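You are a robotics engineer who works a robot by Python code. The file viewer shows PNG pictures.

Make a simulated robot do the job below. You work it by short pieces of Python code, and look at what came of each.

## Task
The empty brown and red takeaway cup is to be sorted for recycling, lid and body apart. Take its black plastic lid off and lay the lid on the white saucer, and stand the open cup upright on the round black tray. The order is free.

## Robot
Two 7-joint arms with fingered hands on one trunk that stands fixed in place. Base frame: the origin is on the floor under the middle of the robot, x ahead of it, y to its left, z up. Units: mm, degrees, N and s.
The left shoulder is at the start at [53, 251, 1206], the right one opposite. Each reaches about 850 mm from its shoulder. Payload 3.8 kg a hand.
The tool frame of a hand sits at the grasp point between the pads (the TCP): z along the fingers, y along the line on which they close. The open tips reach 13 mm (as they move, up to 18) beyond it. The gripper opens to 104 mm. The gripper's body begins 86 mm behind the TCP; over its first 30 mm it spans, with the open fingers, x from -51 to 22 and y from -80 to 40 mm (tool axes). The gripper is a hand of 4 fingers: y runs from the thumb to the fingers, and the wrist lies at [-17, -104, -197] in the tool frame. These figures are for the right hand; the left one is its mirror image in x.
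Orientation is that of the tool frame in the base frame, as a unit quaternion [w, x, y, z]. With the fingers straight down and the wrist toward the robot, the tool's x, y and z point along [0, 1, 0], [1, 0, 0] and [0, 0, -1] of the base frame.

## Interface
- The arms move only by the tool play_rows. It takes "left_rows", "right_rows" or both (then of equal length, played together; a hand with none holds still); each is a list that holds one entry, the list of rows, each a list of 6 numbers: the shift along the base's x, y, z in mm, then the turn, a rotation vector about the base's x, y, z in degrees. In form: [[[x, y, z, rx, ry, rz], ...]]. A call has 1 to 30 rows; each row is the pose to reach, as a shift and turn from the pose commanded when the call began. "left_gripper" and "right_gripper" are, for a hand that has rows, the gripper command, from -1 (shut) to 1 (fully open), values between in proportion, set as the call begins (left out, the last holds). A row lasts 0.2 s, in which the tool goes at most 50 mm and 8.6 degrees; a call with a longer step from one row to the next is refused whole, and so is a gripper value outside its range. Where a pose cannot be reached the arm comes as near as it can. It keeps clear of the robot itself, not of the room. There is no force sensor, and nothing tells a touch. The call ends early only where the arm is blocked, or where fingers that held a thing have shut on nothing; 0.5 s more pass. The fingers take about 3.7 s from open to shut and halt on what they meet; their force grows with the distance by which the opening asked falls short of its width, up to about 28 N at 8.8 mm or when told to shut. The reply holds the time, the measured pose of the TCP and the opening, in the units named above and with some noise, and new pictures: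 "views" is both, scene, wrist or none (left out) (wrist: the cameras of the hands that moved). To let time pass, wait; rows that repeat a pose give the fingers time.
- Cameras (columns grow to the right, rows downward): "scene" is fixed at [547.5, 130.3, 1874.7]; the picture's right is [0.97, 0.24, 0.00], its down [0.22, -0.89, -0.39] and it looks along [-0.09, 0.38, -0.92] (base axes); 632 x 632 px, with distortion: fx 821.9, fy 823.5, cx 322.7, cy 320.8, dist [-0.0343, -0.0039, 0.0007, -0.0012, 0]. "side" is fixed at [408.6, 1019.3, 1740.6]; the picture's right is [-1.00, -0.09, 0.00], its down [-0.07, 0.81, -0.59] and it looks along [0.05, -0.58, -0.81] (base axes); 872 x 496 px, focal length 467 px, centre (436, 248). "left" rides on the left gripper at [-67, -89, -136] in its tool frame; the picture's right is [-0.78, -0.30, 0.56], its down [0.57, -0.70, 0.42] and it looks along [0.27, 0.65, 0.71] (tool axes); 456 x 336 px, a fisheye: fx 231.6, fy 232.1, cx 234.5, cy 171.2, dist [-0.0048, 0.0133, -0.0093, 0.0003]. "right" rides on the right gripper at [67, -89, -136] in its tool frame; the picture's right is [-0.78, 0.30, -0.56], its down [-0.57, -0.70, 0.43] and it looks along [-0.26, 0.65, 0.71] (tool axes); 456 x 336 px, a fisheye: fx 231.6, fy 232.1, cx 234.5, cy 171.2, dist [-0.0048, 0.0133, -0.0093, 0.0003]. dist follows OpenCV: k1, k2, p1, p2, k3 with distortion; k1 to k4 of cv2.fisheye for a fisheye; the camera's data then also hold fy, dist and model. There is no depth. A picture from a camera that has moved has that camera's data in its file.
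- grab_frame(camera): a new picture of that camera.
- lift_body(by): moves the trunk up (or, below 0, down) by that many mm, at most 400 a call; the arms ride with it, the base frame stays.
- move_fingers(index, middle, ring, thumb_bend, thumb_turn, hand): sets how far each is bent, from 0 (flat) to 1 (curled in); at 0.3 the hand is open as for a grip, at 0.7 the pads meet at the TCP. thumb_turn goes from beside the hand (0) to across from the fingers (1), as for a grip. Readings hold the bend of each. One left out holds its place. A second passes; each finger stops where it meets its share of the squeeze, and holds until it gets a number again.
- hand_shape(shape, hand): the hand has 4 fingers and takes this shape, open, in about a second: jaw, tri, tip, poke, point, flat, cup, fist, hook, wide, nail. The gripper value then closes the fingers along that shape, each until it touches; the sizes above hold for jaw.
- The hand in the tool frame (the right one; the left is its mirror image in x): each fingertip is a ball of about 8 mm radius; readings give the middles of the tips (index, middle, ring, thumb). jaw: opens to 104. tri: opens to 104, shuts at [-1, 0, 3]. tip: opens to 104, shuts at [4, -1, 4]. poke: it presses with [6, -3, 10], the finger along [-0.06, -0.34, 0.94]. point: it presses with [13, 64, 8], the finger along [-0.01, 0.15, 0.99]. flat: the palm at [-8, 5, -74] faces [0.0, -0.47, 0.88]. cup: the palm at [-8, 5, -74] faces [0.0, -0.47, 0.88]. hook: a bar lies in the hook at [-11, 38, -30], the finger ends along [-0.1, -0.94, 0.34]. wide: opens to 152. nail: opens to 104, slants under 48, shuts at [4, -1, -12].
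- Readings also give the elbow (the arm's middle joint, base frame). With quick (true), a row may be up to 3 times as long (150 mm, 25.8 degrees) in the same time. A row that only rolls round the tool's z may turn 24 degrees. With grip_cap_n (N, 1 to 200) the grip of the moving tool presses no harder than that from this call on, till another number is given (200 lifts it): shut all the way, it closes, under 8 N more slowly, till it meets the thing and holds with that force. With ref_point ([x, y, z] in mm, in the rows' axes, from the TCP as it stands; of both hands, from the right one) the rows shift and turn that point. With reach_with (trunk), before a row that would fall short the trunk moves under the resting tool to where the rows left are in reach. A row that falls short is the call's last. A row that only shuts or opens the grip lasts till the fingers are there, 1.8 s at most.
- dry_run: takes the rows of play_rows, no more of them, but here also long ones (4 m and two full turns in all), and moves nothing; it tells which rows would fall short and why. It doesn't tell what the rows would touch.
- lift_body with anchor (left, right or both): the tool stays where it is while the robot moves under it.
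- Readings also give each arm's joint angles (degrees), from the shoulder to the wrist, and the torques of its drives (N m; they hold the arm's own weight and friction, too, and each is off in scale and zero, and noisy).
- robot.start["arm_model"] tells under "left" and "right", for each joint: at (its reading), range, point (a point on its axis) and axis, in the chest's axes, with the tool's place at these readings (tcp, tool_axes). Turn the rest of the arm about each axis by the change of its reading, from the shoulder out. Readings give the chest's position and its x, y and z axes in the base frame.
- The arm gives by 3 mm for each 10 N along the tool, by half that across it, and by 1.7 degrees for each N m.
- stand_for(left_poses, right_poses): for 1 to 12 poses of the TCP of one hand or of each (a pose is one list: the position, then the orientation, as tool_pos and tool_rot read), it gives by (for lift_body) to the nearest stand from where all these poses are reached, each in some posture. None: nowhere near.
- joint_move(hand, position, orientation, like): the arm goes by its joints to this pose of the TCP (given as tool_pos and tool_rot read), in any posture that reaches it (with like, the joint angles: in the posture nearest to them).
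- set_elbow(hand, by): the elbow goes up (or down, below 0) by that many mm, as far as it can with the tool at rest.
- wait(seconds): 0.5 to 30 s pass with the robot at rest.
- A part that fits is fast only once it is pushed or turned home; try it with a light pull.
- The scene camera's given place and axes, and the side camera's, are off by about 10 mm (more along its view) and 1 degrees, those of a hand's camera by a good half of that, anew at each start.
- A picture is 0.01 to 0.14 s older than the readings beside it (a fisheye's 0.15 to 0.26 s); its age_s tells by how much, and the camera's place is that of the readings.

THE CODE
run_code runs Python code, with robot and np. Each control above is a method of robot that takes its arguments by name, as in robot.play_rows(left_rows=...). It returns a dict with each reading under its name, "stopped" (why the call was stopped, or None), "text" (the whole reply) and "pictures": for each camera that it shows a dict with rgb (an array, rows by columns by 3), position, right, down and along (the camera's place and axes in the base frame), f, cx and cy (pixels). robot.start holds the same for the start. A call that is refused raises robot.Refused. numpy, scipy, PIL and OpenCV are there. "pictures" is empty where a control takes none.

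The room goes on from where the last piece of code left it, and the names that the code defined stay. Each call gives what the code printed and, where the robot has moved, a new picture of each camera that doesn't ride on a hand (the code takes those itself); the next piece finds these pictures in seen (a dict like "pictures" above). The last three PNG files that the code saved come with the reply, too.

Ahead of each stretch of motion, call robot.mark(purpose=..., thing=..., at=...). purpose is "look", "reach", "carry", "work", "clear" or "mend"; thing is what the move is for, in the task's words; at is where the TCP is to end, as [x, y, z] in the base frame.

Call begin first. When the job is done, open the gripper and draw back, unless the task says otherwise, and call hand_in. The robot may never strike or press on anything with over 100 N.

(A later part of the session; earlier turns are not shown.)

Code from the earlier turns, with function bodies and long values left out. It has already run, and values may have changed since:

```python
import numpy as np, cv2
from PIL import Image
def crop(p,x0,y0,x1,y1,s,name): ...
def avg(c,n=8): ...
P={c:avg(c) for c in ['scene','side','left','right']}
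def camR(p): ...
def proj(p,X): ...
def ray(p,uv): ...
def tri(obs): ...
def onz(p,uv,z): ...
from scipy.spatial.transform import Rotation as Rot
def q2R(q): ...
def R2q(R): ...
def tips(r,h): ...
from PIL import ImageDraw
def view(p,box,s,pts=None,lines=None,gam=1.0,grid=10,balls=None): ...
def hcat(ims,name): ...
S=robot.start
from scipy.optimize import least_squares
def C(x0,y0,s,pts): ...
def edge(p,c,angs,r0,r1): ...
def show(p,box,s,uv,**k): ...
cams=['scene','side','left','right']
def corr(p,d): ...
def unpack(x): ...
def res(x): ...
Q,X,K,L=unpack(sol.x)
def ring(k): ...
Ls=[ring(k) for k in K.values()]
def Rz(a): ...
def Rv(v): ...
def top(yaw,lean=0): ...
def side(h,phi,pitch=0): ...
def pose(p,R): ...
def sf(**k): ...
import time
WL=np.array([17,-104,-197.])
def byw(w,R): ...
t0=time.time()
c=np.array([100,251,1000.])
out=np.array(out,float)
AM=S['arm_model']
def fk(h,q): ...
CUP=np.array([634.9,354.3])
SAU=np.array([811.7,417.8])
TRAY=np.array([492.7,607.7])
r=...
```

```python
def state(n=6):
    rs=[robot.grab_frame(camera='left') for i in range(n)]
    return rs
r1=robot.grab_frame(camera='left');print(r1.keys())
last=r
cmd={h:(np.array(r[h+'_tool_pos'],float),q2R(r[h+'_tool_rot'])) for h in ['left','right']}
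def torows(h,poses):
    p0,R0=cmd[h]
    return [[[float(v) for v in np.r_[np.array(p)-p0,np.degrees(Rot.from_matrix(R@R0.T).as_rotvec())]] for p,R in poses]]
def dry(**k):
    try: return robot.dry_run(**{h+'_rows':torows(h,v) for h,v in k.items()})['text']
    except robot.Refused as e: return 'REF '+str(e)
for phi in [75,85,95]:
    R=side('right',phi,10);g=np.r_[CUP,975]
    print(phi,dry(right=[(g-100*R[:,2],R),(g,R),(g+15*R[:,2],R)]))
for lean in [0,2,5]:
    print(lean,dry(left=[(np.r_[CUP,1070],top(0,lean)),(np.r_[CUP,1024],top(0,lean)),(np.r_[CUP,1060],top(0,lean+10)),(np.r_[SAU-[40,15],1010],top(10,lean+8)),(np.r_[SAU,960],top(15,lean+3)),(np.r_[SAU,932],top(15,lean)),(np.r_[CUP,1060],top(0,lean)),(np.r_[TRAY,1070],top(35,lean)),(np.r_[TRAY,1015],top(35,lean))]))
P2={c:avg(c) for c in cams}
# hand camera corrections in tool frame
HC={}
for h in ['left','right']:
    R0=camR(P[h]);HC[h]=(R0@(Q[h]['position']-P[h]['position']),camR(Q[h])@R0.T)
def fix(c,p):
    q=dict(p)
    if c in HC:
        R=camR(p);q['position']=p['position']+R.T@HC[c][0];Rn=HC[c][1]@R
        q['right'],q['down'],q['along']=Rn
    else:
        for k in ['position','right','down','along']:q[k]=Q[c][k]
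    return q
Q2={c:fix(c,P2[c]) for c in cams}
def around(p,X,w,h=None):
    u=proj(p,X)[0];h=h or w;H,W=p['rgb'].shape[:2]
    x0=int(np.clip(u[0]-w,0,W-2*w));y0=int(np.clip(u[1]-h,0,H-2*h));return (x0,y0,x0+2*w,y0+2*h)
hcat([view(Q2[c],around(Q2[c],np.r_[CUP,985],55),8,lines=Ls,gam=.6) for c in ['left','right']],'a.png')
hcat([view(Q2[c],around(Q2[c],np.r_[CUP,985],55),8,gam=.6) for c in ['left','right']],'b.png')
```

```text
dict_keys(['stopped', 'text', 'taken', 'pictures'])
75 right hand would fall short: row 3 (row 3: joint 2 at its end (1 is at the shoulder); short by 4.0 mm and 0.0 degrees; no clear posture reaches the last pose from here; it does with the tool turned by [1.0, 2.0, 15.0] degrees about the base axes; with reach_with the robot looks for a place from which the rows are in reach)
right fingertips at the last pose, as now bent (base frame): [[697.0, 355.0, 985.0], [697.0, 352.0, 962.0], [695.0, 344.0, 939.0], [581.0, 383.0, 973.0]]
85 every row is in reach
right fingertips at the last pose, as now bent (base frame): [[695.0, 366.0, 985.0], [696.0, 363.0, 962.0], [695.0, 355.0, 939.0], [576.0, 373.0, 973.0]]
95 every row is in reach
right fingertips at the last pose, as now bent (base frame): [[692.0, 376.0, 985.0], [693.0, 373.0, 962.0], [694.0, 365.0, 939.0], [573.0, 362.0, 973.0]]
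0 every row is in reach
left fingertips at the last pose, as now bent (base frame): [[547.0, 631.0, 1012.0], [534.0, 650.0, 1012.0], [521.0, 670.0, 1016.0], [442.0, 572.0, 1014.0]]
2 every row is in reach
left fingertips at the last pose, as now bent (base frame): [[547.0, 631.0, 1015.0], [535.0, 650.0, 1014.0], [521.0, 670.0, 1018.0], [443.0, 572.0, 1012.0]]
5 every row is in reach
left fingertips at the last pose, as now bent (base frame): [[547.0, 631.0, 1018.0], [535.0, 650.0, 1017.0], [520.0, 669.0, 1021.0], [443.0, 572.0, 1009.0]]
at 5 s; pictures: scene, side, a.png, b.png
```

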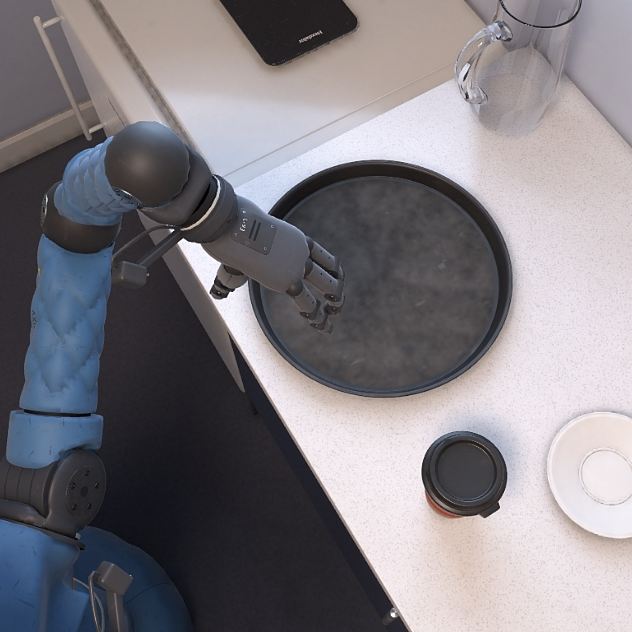

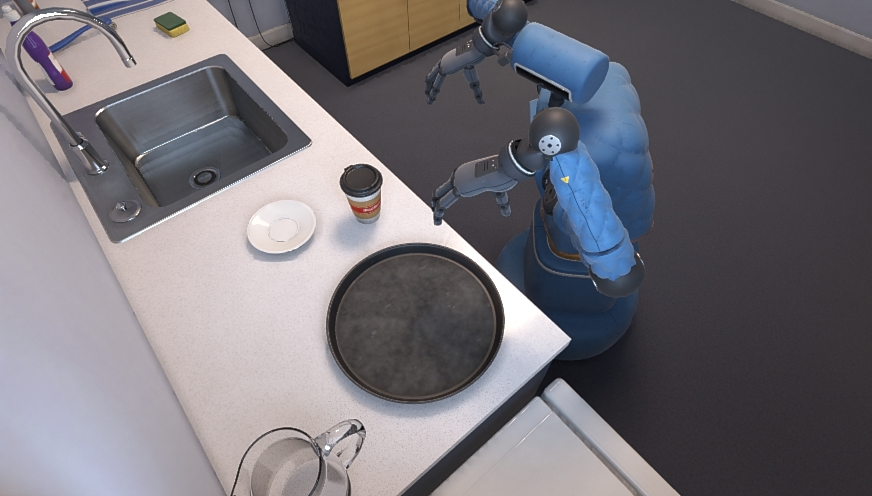

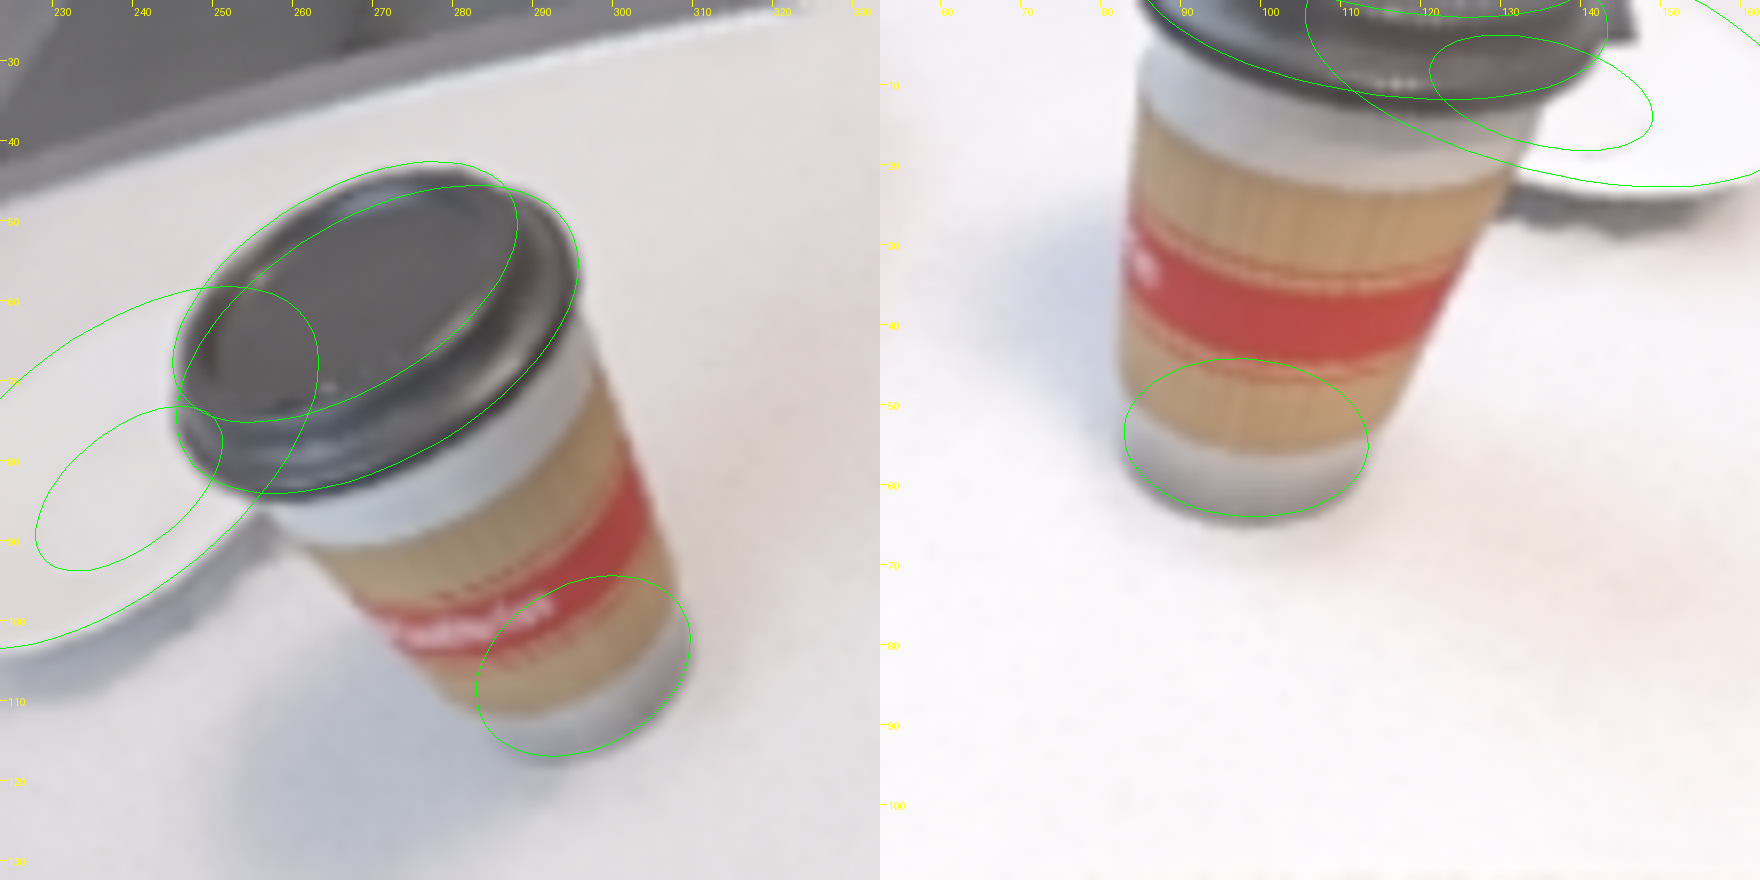

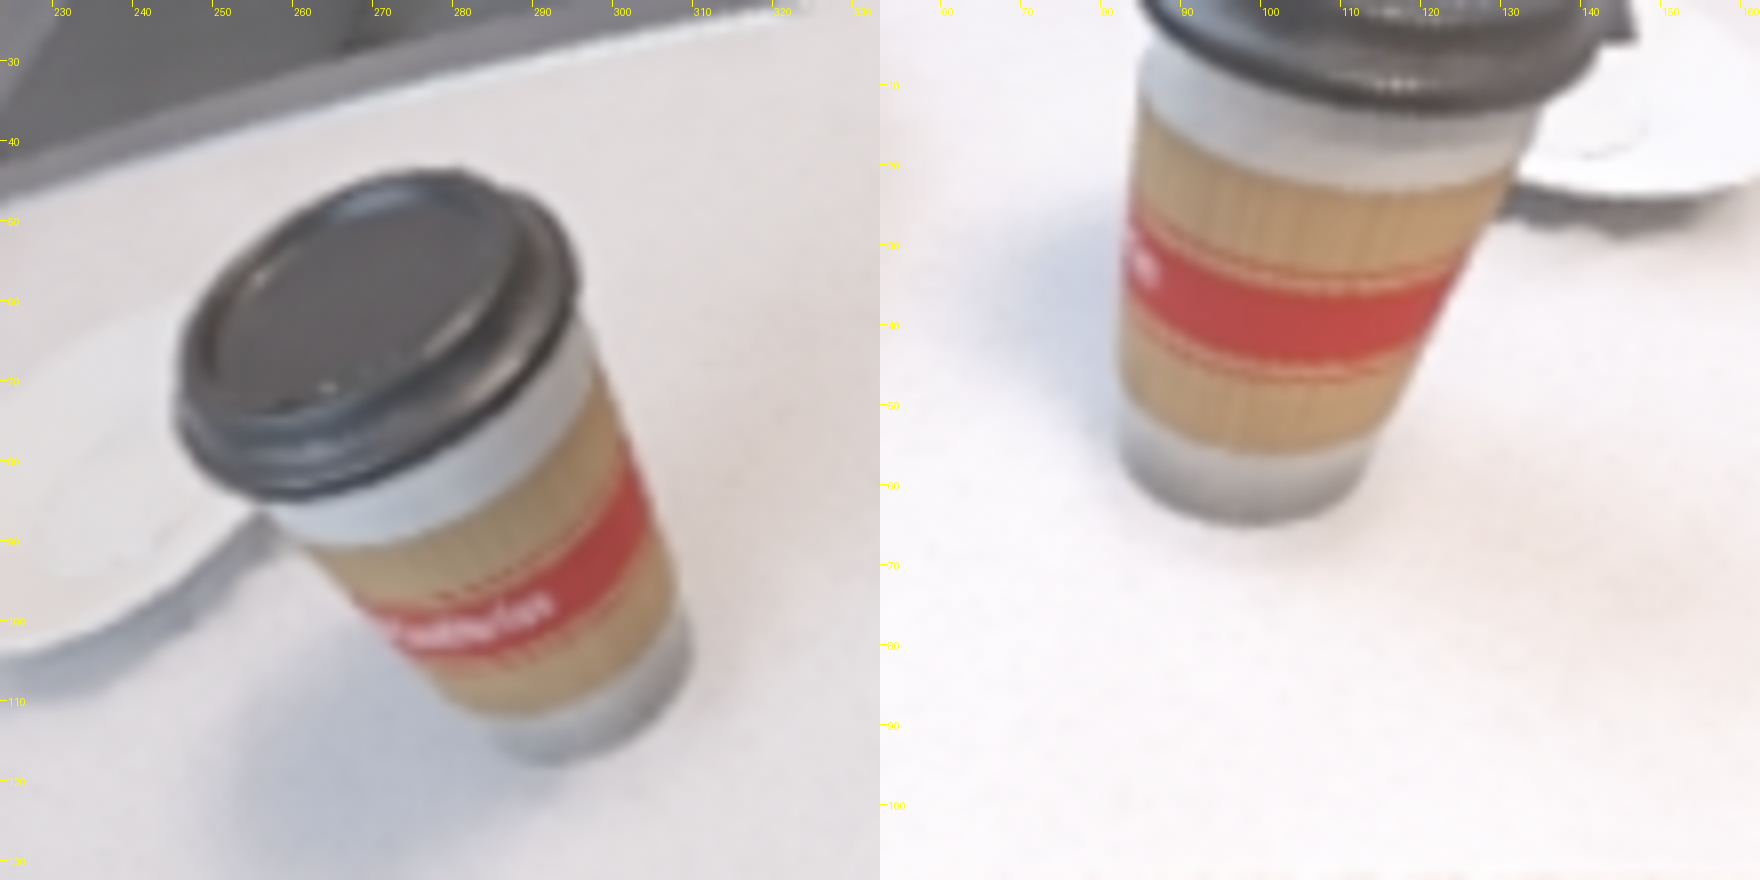

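```python
from math import comb
def ease(n): 
    t=np.arange(1,n+1)/n;return t*t*(3-2*t)*.7+.3*t
def bez(ctrl,s):
    k=len(ctrl)-1;return sum(comb(k,i)*s**i*(1-s)**(k-i)*np.array(c,float) for i,c in enumerate(ctrl))
def slerp(A,B,s): return Rot.from_rotvec(Rot.from_matrix(B@A.T).as_rotvec()*s).as_matrix()@A
def path(h,ctrl,R1,n,start=None):
    p0,R0=start or cmd[h]
    return [(bez([p0]+list(ctrl),s),slerp(R0,R1,s)) for s in ease(n)]
def brief(r):
    print('t',r['time'],'stopped',r['stopped'])
    for h in ['left','right']:
        print(h,r[h+'_tool_pos'],'cmd',cmd[h][0],'rot err',np.degrees(Rot.from_matrix(q2R(r[h+'_tool_rot'])@cmd[h][1].T).as_rotvec()),'w',r[h+'_grip_width'],r[h+'_bend'])
        print('  tips',r[h+'_fingertips'],'\n  base',tips(r,h).round(1).tolist(),'\n  q',r[h+'_joint angles'],'tq',r[h+'_joint torques'],'elbow',r[h+'_elbow'])
    print(r['chest position'])
def play(left=None,right=None,**k):
    global last
    a={}
    if left:a['left_rows']=torows('left',left)
    if right:a['right_rows']=torows('right',right)
    r=robot.play_rows(**a,**k);last=r
    if left:cmd['left']=(np.array(left[-1][0]),left[-1][1])
    if right:cmd['right']=(np.array(right[-1][0]),right[-1][1])
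    if r['stopped']:print(r['text'])
    brief(r);return r
RR=side('right',88,10);RL=top(0,1.5)
g=np.r_[CUP,974]
pr=path('right',[[590,150,1015],g-85*RR[:,2]],RR,15)
pl=path('left',[[600,365,1092],np.r_[CUP,1066]],RL,15)
print(dry(left=pl,right=pr))
if 'every row' in dry(left=pl,right=pr):
    robot.mark(purpose='reach',thing='takeaway cup and its lid',at=[float(v) for v in g])
    r=play(left=pl,right=pr)
    P3={c:avg(c) for c in cams};Q3={c:fix(c,P3[c]) for c in cams};r3=r
    hcat([view(Q3[c],around(Q3[c],np.r_[CUP,990],85),5,lines=Ls,gam=.6) for c in ['left','right']],'a.png')
    hcat([view(Q3[c],(0,0,456,336),2,gam=.8,grid=50) for c in ['left','right']],'b.png')
```

```text
every row is in reach
left fingertips at the last pose, as now bent (base frame): [[693.0, 341.0, 1065.0], [694.0, 364.0, 1064.0], [694.0, 388.0, 1068.0], [574.0, 353.0, 1064.0]]
right fingertips at the last pose, as now bent (base frame): [[691.0, 271.0, 1001.0], [692.0, 268.0, 978.0], [691.0, 260.0, 955.0], [572.0, 271.0, 990.0]]
t 9.5 stopped None
left [632.9, 353.4, 1066.1] cmd [ 634.9  354.3 1066. ] rot err [ 0.2 -0.   0. ] w 103.8 [0.3, 0.3, 0.3, 0.3, 0.98]
  tips [[-11.9, 58.5, 2.6], [11.0, 60.1, 3.8], [34.8, 60.3, 0.0], [-0.3, -60.2, 0.5]] 
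  base [[691.4, 341.5, 1065.0], [693.1, 364.4, 1064.0], [693.2, 388.2, 1067.9], [572.7, 353.1, 1064.0]] 
  q [6.8, 137.9, 42.3, 78.5, 119.9, -75.0, 21.4] tq [10.04, 7.12, 4.83, -3.49, -0.4, 0.75, 0.16] elbow [258.7, 453.9, 1139.1]
right [630.0, 266.7, 991.5] cmd [632.  270.6 988.8] rot err [ 0.  -0.3 -0. ] w 103.7 [0.3, 0.3, 0.3, 0.3, 0.98]
  tips [[11.6, 59.2, 3.4], [-11.0, 59.1, 3.9], [-35.3, 59.8, 0.2], [0.4, -59.8, 1.3]] 
  base [[689.3, 269.9, 1002.6], [689.2, 266.5, 980.3], [689.7, 258.6, 957.0], [570.3, 270.2, 991.4]] 
  q [117.4, -1.5, -74.7, 87.9, -149.1, 45.9, -36.4] tq [16.43, 0.04, 4.29, 0.2, -0.74, -0.77, -0.11] elbow [488.6, -212.2, 930.9]
[154.1, 1.9, 907.0]
at 10 s; pictures: scene, side, a.png, b.png
```

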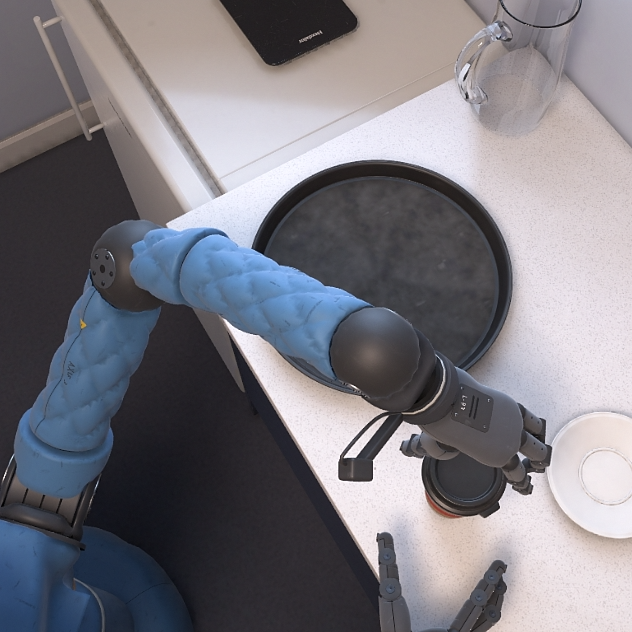

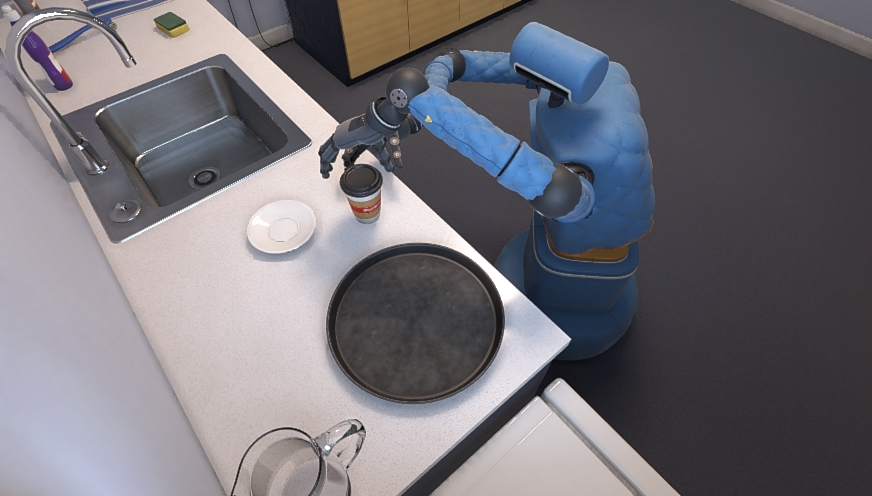

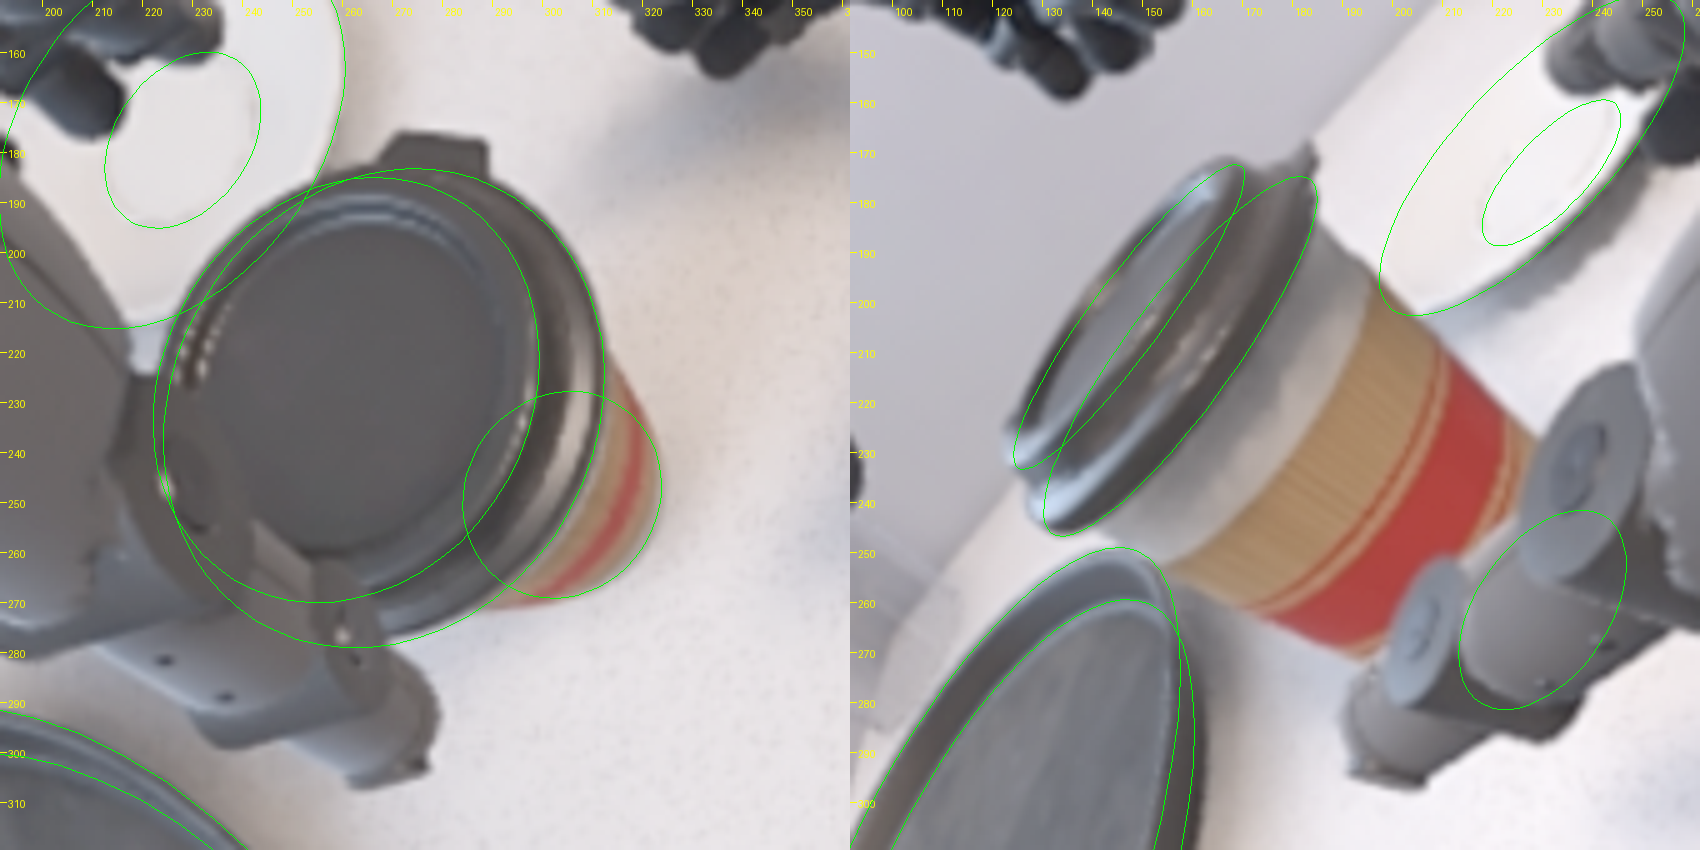

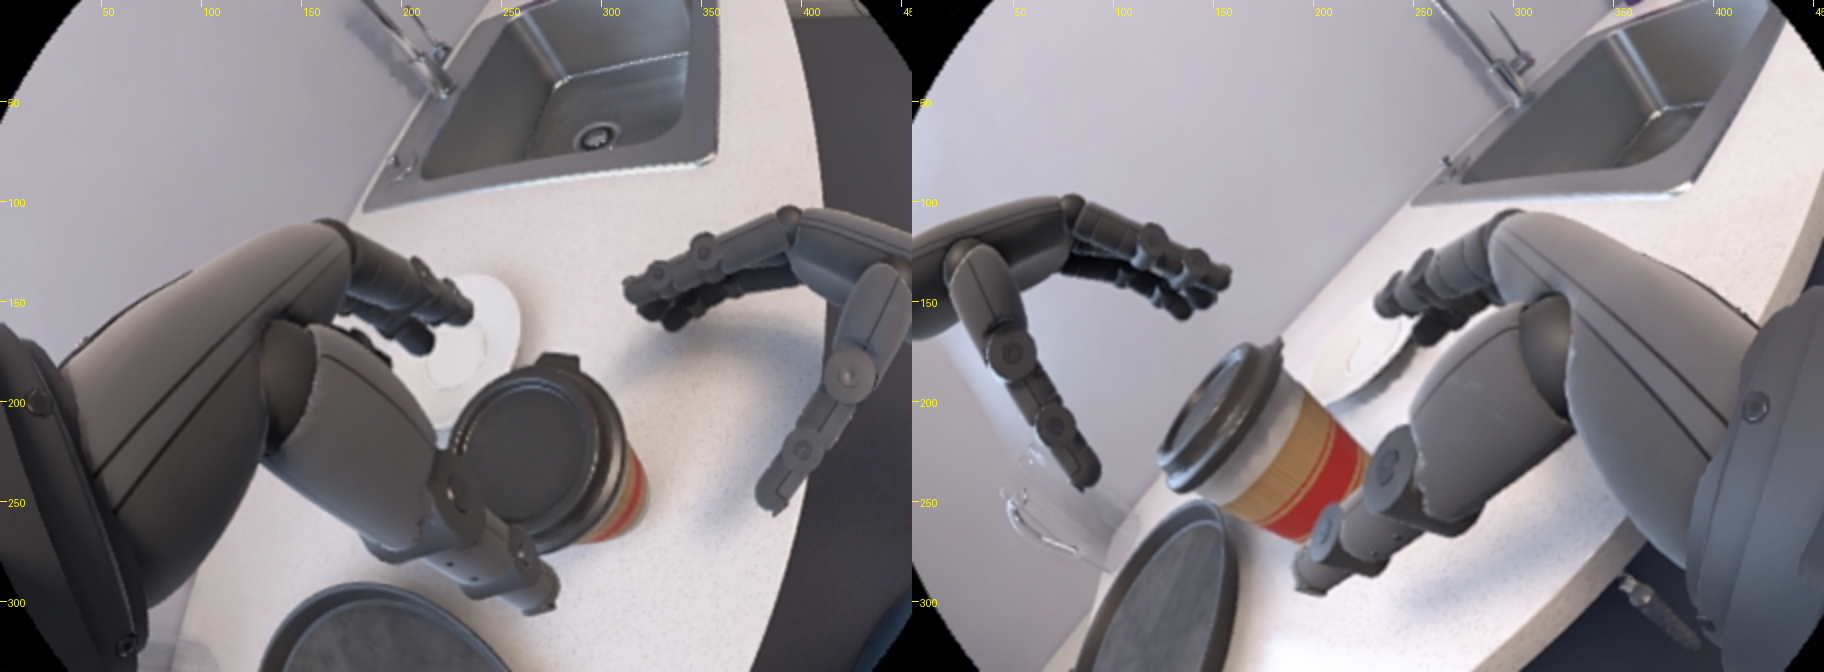

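```python
B=np.vstack([tips(r3,'left'),tips(r3,'right')])
def rect(p,c,ex,ez,w,h,s=6,balls=None,gam=.6):
    # view resampled on a vertical plane through c
    u=np.arange(-w,w,1/s);v=np.arange(h,-h,-1/s)
    U,V=np.meshgrid(u,v);Wp=c+U.reshape(-1,1)*ex+V.reshape(-1,1)*ez
    uv=proj(p,Wp).reshape(*U.shape,2).astype(np.float32)
    a=cv2.remap(p['rgb'],uv[...,0],uv[...,1],cv2.INTER_CUBIC)
    im=Image.fromarray(((a/255.)**gam*255).astype(np.uint8));d=ImageDraw.Draw(im)
    for z in range(int(np.ceil((c[2]-h)/10))*10,int(c[2]+h),10):
        Y=(h-(z-c[2]))*s
        for X in range(0,im.width,60):d.line([(X,Y),(X+3,Y)],fill=(255,255,0))
        d.text((4,Y),str(z),fill=(255,0,0))
    for x in range(-w,w,10):d.text(((x+w)*s,0),str(x),fill=(255,0,0))
    if balls is not None:
        n=np.cross(ex,ez)
        for b in balls:
            t=(c-p['position'])@n/((b-p['position'])@n);W=p['position']+t*(b-p['position'])-c
            X,Y=(W@ex+w)*s,(h-W@ez)*s;rr=abs(8*t*s);d.ellipse([X-rr,Y-rr,X+rr,Y+rr],outline=(255,0,0))
    return im
def face(p,c,w,h,**k):
    v=c-p['position'];ex=np.array([v[1],-v[0],0]);ex/=np.linalg.norm(ex);return rect(p,c,ex,np.array([0,0,1.]),w,h,**k)
face(Q3['right'],np.r_[CUP,1020],90,80,s=7,balls=B).save('a.png')
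view(Q3['left'],(290,90,440,270),6,balls=B,gam=.6).save('b.png')
view(Q3['scene'],(360,410,570,632),5,balls=B,gam=.6).save('c.png')
```

```text
at 10 s; pictures: a.png, b.png, c.png
```

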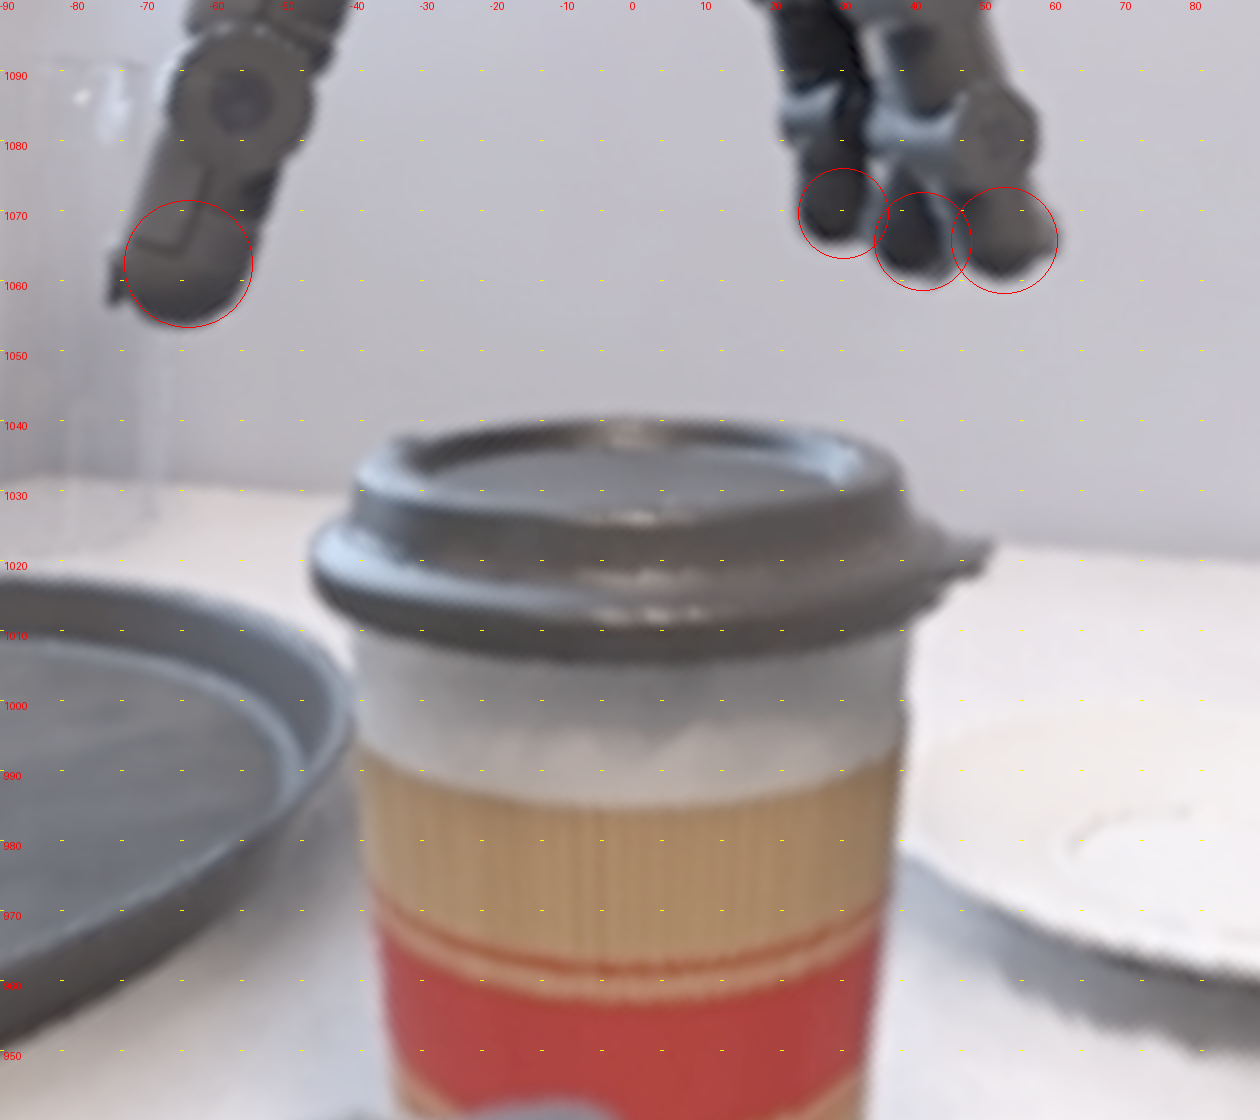

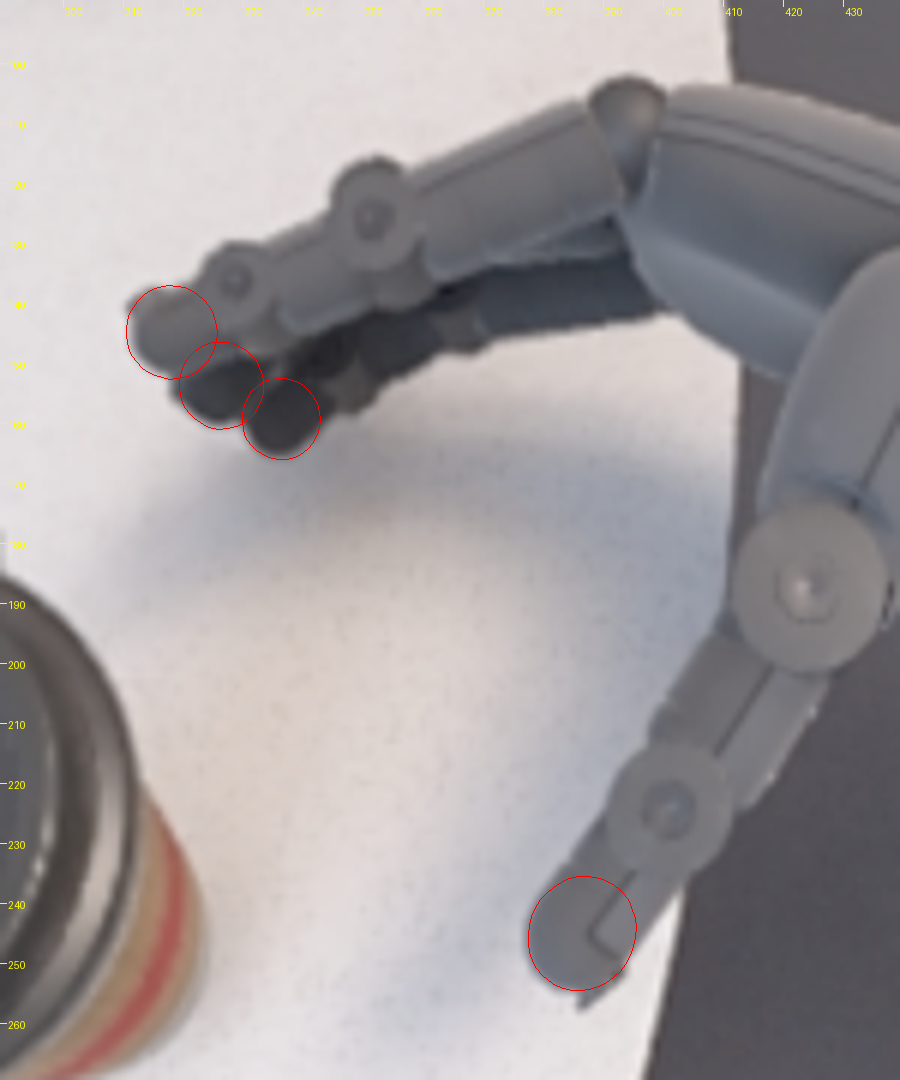

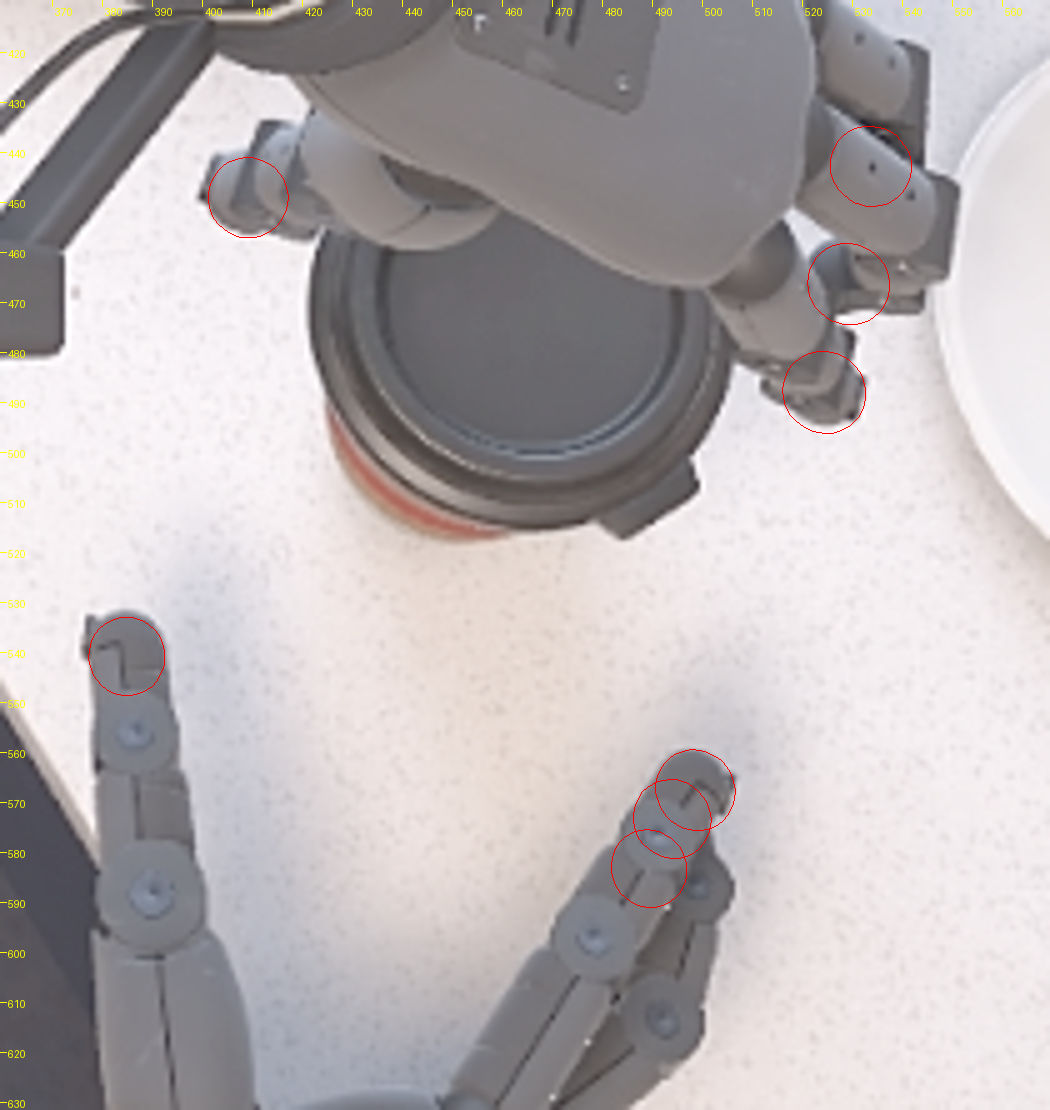

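```python
for h in ['left','right']: cmd[h]=(np.array(r3[h+'_tool_pos'],float),cmd[h][1])
robot.mark(purpose='reach',thing='takeaway cup',at=[float(v) for v in g])
r=play(right=path('right',[g+1*RR[:,2]],RR,6),right_gripper=0.85)
if r['stopped'] is None:
    r=play(right=[cmd['right']],right_gripper=-1,grip_cap_n=15)
    Q4={c:fix(c,avg(c,4)) for c in cams}
    B=np.vstack([tips(r,'left'),tips(r,'right')])
    hcat([view(Q4[c],around(Q4[c],np.r_[CUP,990],100),4,lines=Ls,gam=.6) for c in ['left','right']],'a.png')
    face(Q4['right'],np.r_[CUP,1020],90,80,s=6,balls=B).save('b.png')
```

```text
t 11.2 stopped None
left [633.1, 354.4, 1066.1] cmd [ 632.9  353.4 1066.1] rot err [ 0.3 -0.1  0. ] w 103.8 [0.3, 0.3, 0.3, 0.3, 0.98]
  tips [[-11.9, 58.5, 2.6], [11.0, 60.1, 3.8], [34.8, 60.3, 0.0], [-0.3, -60.2, 0.5]] 
  base [[691.7, 342.5, 1065.1], [693.3, 365.4, 1064.1], [693.4, 389.2, 1068.0], [572.9, 354.1, 1063.9]] 
  q [6.9, 138.1, 42.4, 78.4, 120.0, -75.2, 21.4] tq [9.93, 6.45, 4.7, -3.41, -0.45, 0.8, 0.13] elbow [259.4, 448.9, 1136.9]
right [638.1, 356.6, 971.5] cmd [634.9 355.3 973.8] rot err [ 0.  -0.3 -0. ] w 92.8 [0.34, 0.33, 0.33, 0.36, 0.98]
  tips [[10.8, 49.8, 5.2], [-10.8, 56.0, 3.7], [-33.7, 54.9, 1.0], [-0.3, -56.2, 2.4]] 
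  base [[688.1, 361.8, 981.5], [694.2, 356.4, 960.5], [693.0, 349.8, 938.4], [582.0, 360.9, 970.5]] 
  q [127.1, -16.7, -88.7, 66.4, -149.1, 34.7, -22.7] tq [14.98, 2.67, 3.99, -0.61, -0.82, -0.27, 0.01] elbow [460.4, -126.8, 973.9]
[154.7, 1.7, 906.2]
t 13.7 stopped None
left [633.1, 354.7, 1066.0] cmd [ 632.9  353.4 1066.1] rot err [ 0.2 -0.   0. ] w 103.8 [0.3, 0.3, 0.3, 0.3, 0.98]
  tips [[-11.9, 58.5, 2.6], [11.0, 60.1, 3.8], [34.8, 60.3, 0.0], [-0.3, -60.2, 0.5]] 
  base [[691.6, 342.8, 1064.9], [693.3, 365.7, 1063.9], [693.4, 389.5, 1067.8], [572.9, 354.4, 1063.9]] 
  q [6.9, 138.0, 42.4, 78.4, 120.0, -75.2, 21.4] tq [9.95, 6.88, 4.78, -3.28, -0.49, 0.69, 0.13] elbow [259.4, 448.9, 1136.9]
right [638.1, 356.6, 971.7] cmd [634.9 355.3 973.8] rot err [ 0.  -0.3 -0. ] w 67.0 [0.5, 0.52, 0.53, 0.37, 0.99]
  tips [[9.4, 34.1, 3.7], [-11.6, 31.7, 3.9], [-31.5, 30.3, -1.0], [-0.3, -45.6, 3.5]] 
  base [[672.3, 360.7, 980.5], [669.9, 357.3, 959.8], [668.3, 349.1, 941.0], [592.7, 361.6, 970.6]] 
  q [127.1, -16.7, -88.7, 66.4, -149.2, 34.7, -22.7] tq [15.13, 1.43, 3.63, -0.61, -0.75, -0.34, -0.04] elbow [460.4, -126.8, 973.9]
[154.7, 1.8, 906.2]
at 14 s; pictures: scene, side, a.png, b.png
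```

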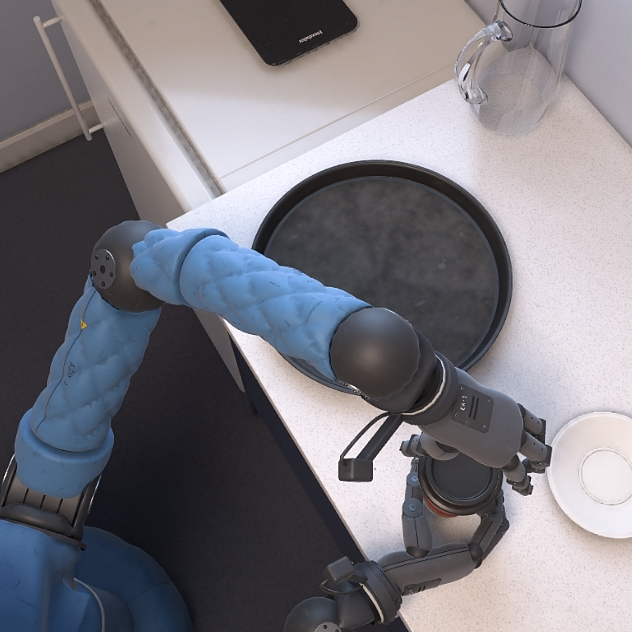

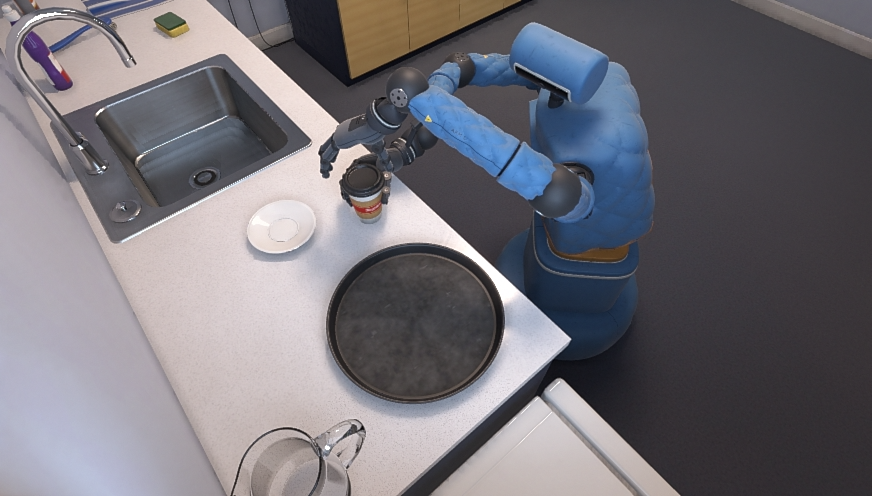

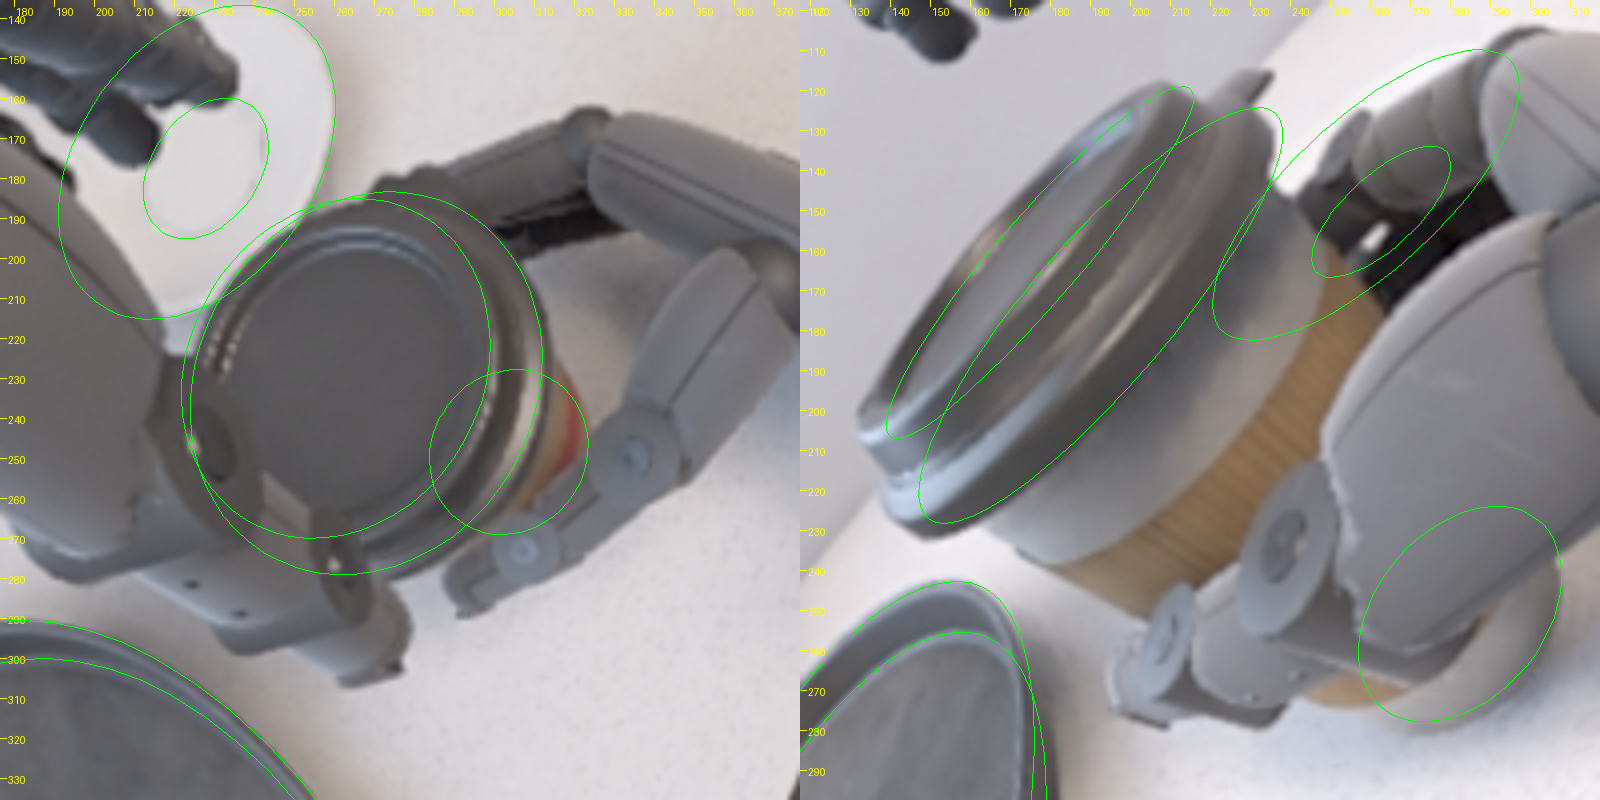

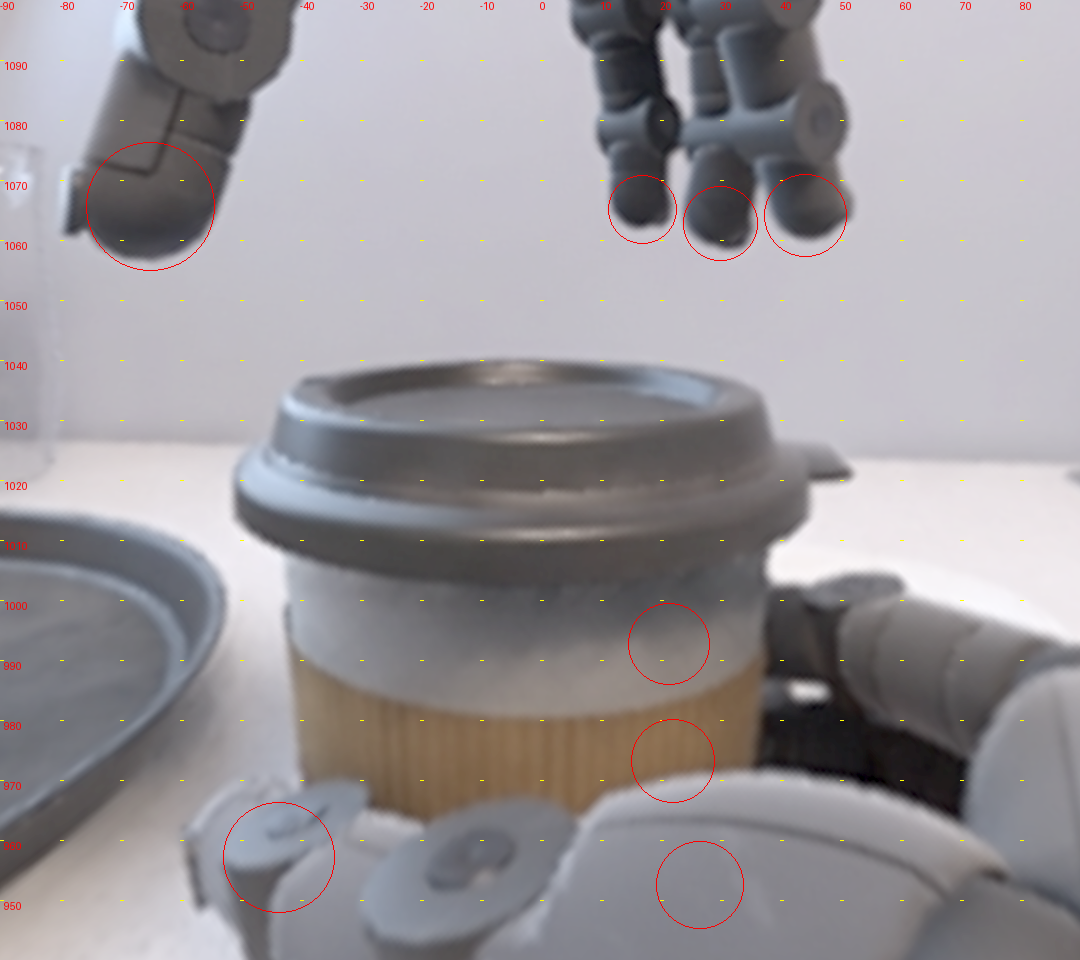

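```python
def topview(p,c,w,s=4):
    u=np.arange(-w,w,1/s);U,V=np.meshgrid(u,-u)
    Wp=np.c_[c[0]+U.ravel(),c[1]+V.ravel(),np.full(U.size,c[2])]
    uv=proj(p,Wp).reshape(*U.shape,2).astype(np.float32)
    return cv2.remap(p['rgb'],uv[...,0],uv[...,1],cv2.INTER_CUBIC)
ims=[]
for c in ['scene','left']:
    A=topview(Q3[c],np.r_[CUP,1028],60);Bm=topview(Q4[c],np.r_[CUP,1028],60)
    a=A.mean(2).astype(np.float32);b=Bm.mean(2).astype(np.float32)
    box=(250,390,160,330) if c=='scene' else (170,380,200,350)
    T=a[box[0]:box[1],box[2]:box[3]]
    m=cv2.matchTemplate(b,T,cv2.TM_CCOEFF_NORMED);_,v,_,loc=cv2.minMaxLoc(m)
    print(c,v,(loc[0]-box[2])/4,-(loc[1]-box[0])/4)
    ims+=[Image.fromarray(((x/255.)**.6*255).astype(np.uint8)) for x in (A,Bm)]
hcat(ims,'a.png')
hcat([view(q['side'],(325,150,400,235),10,lines=Ls,gam=.6) for q in (Q3,Q4)],'b.png')
```

```text
scene 0.947270393371582 -4.25 -0.25
left 0.9629011154174805 -4.5 -0.25
at 14 s; pictures: a.png, b.png
```

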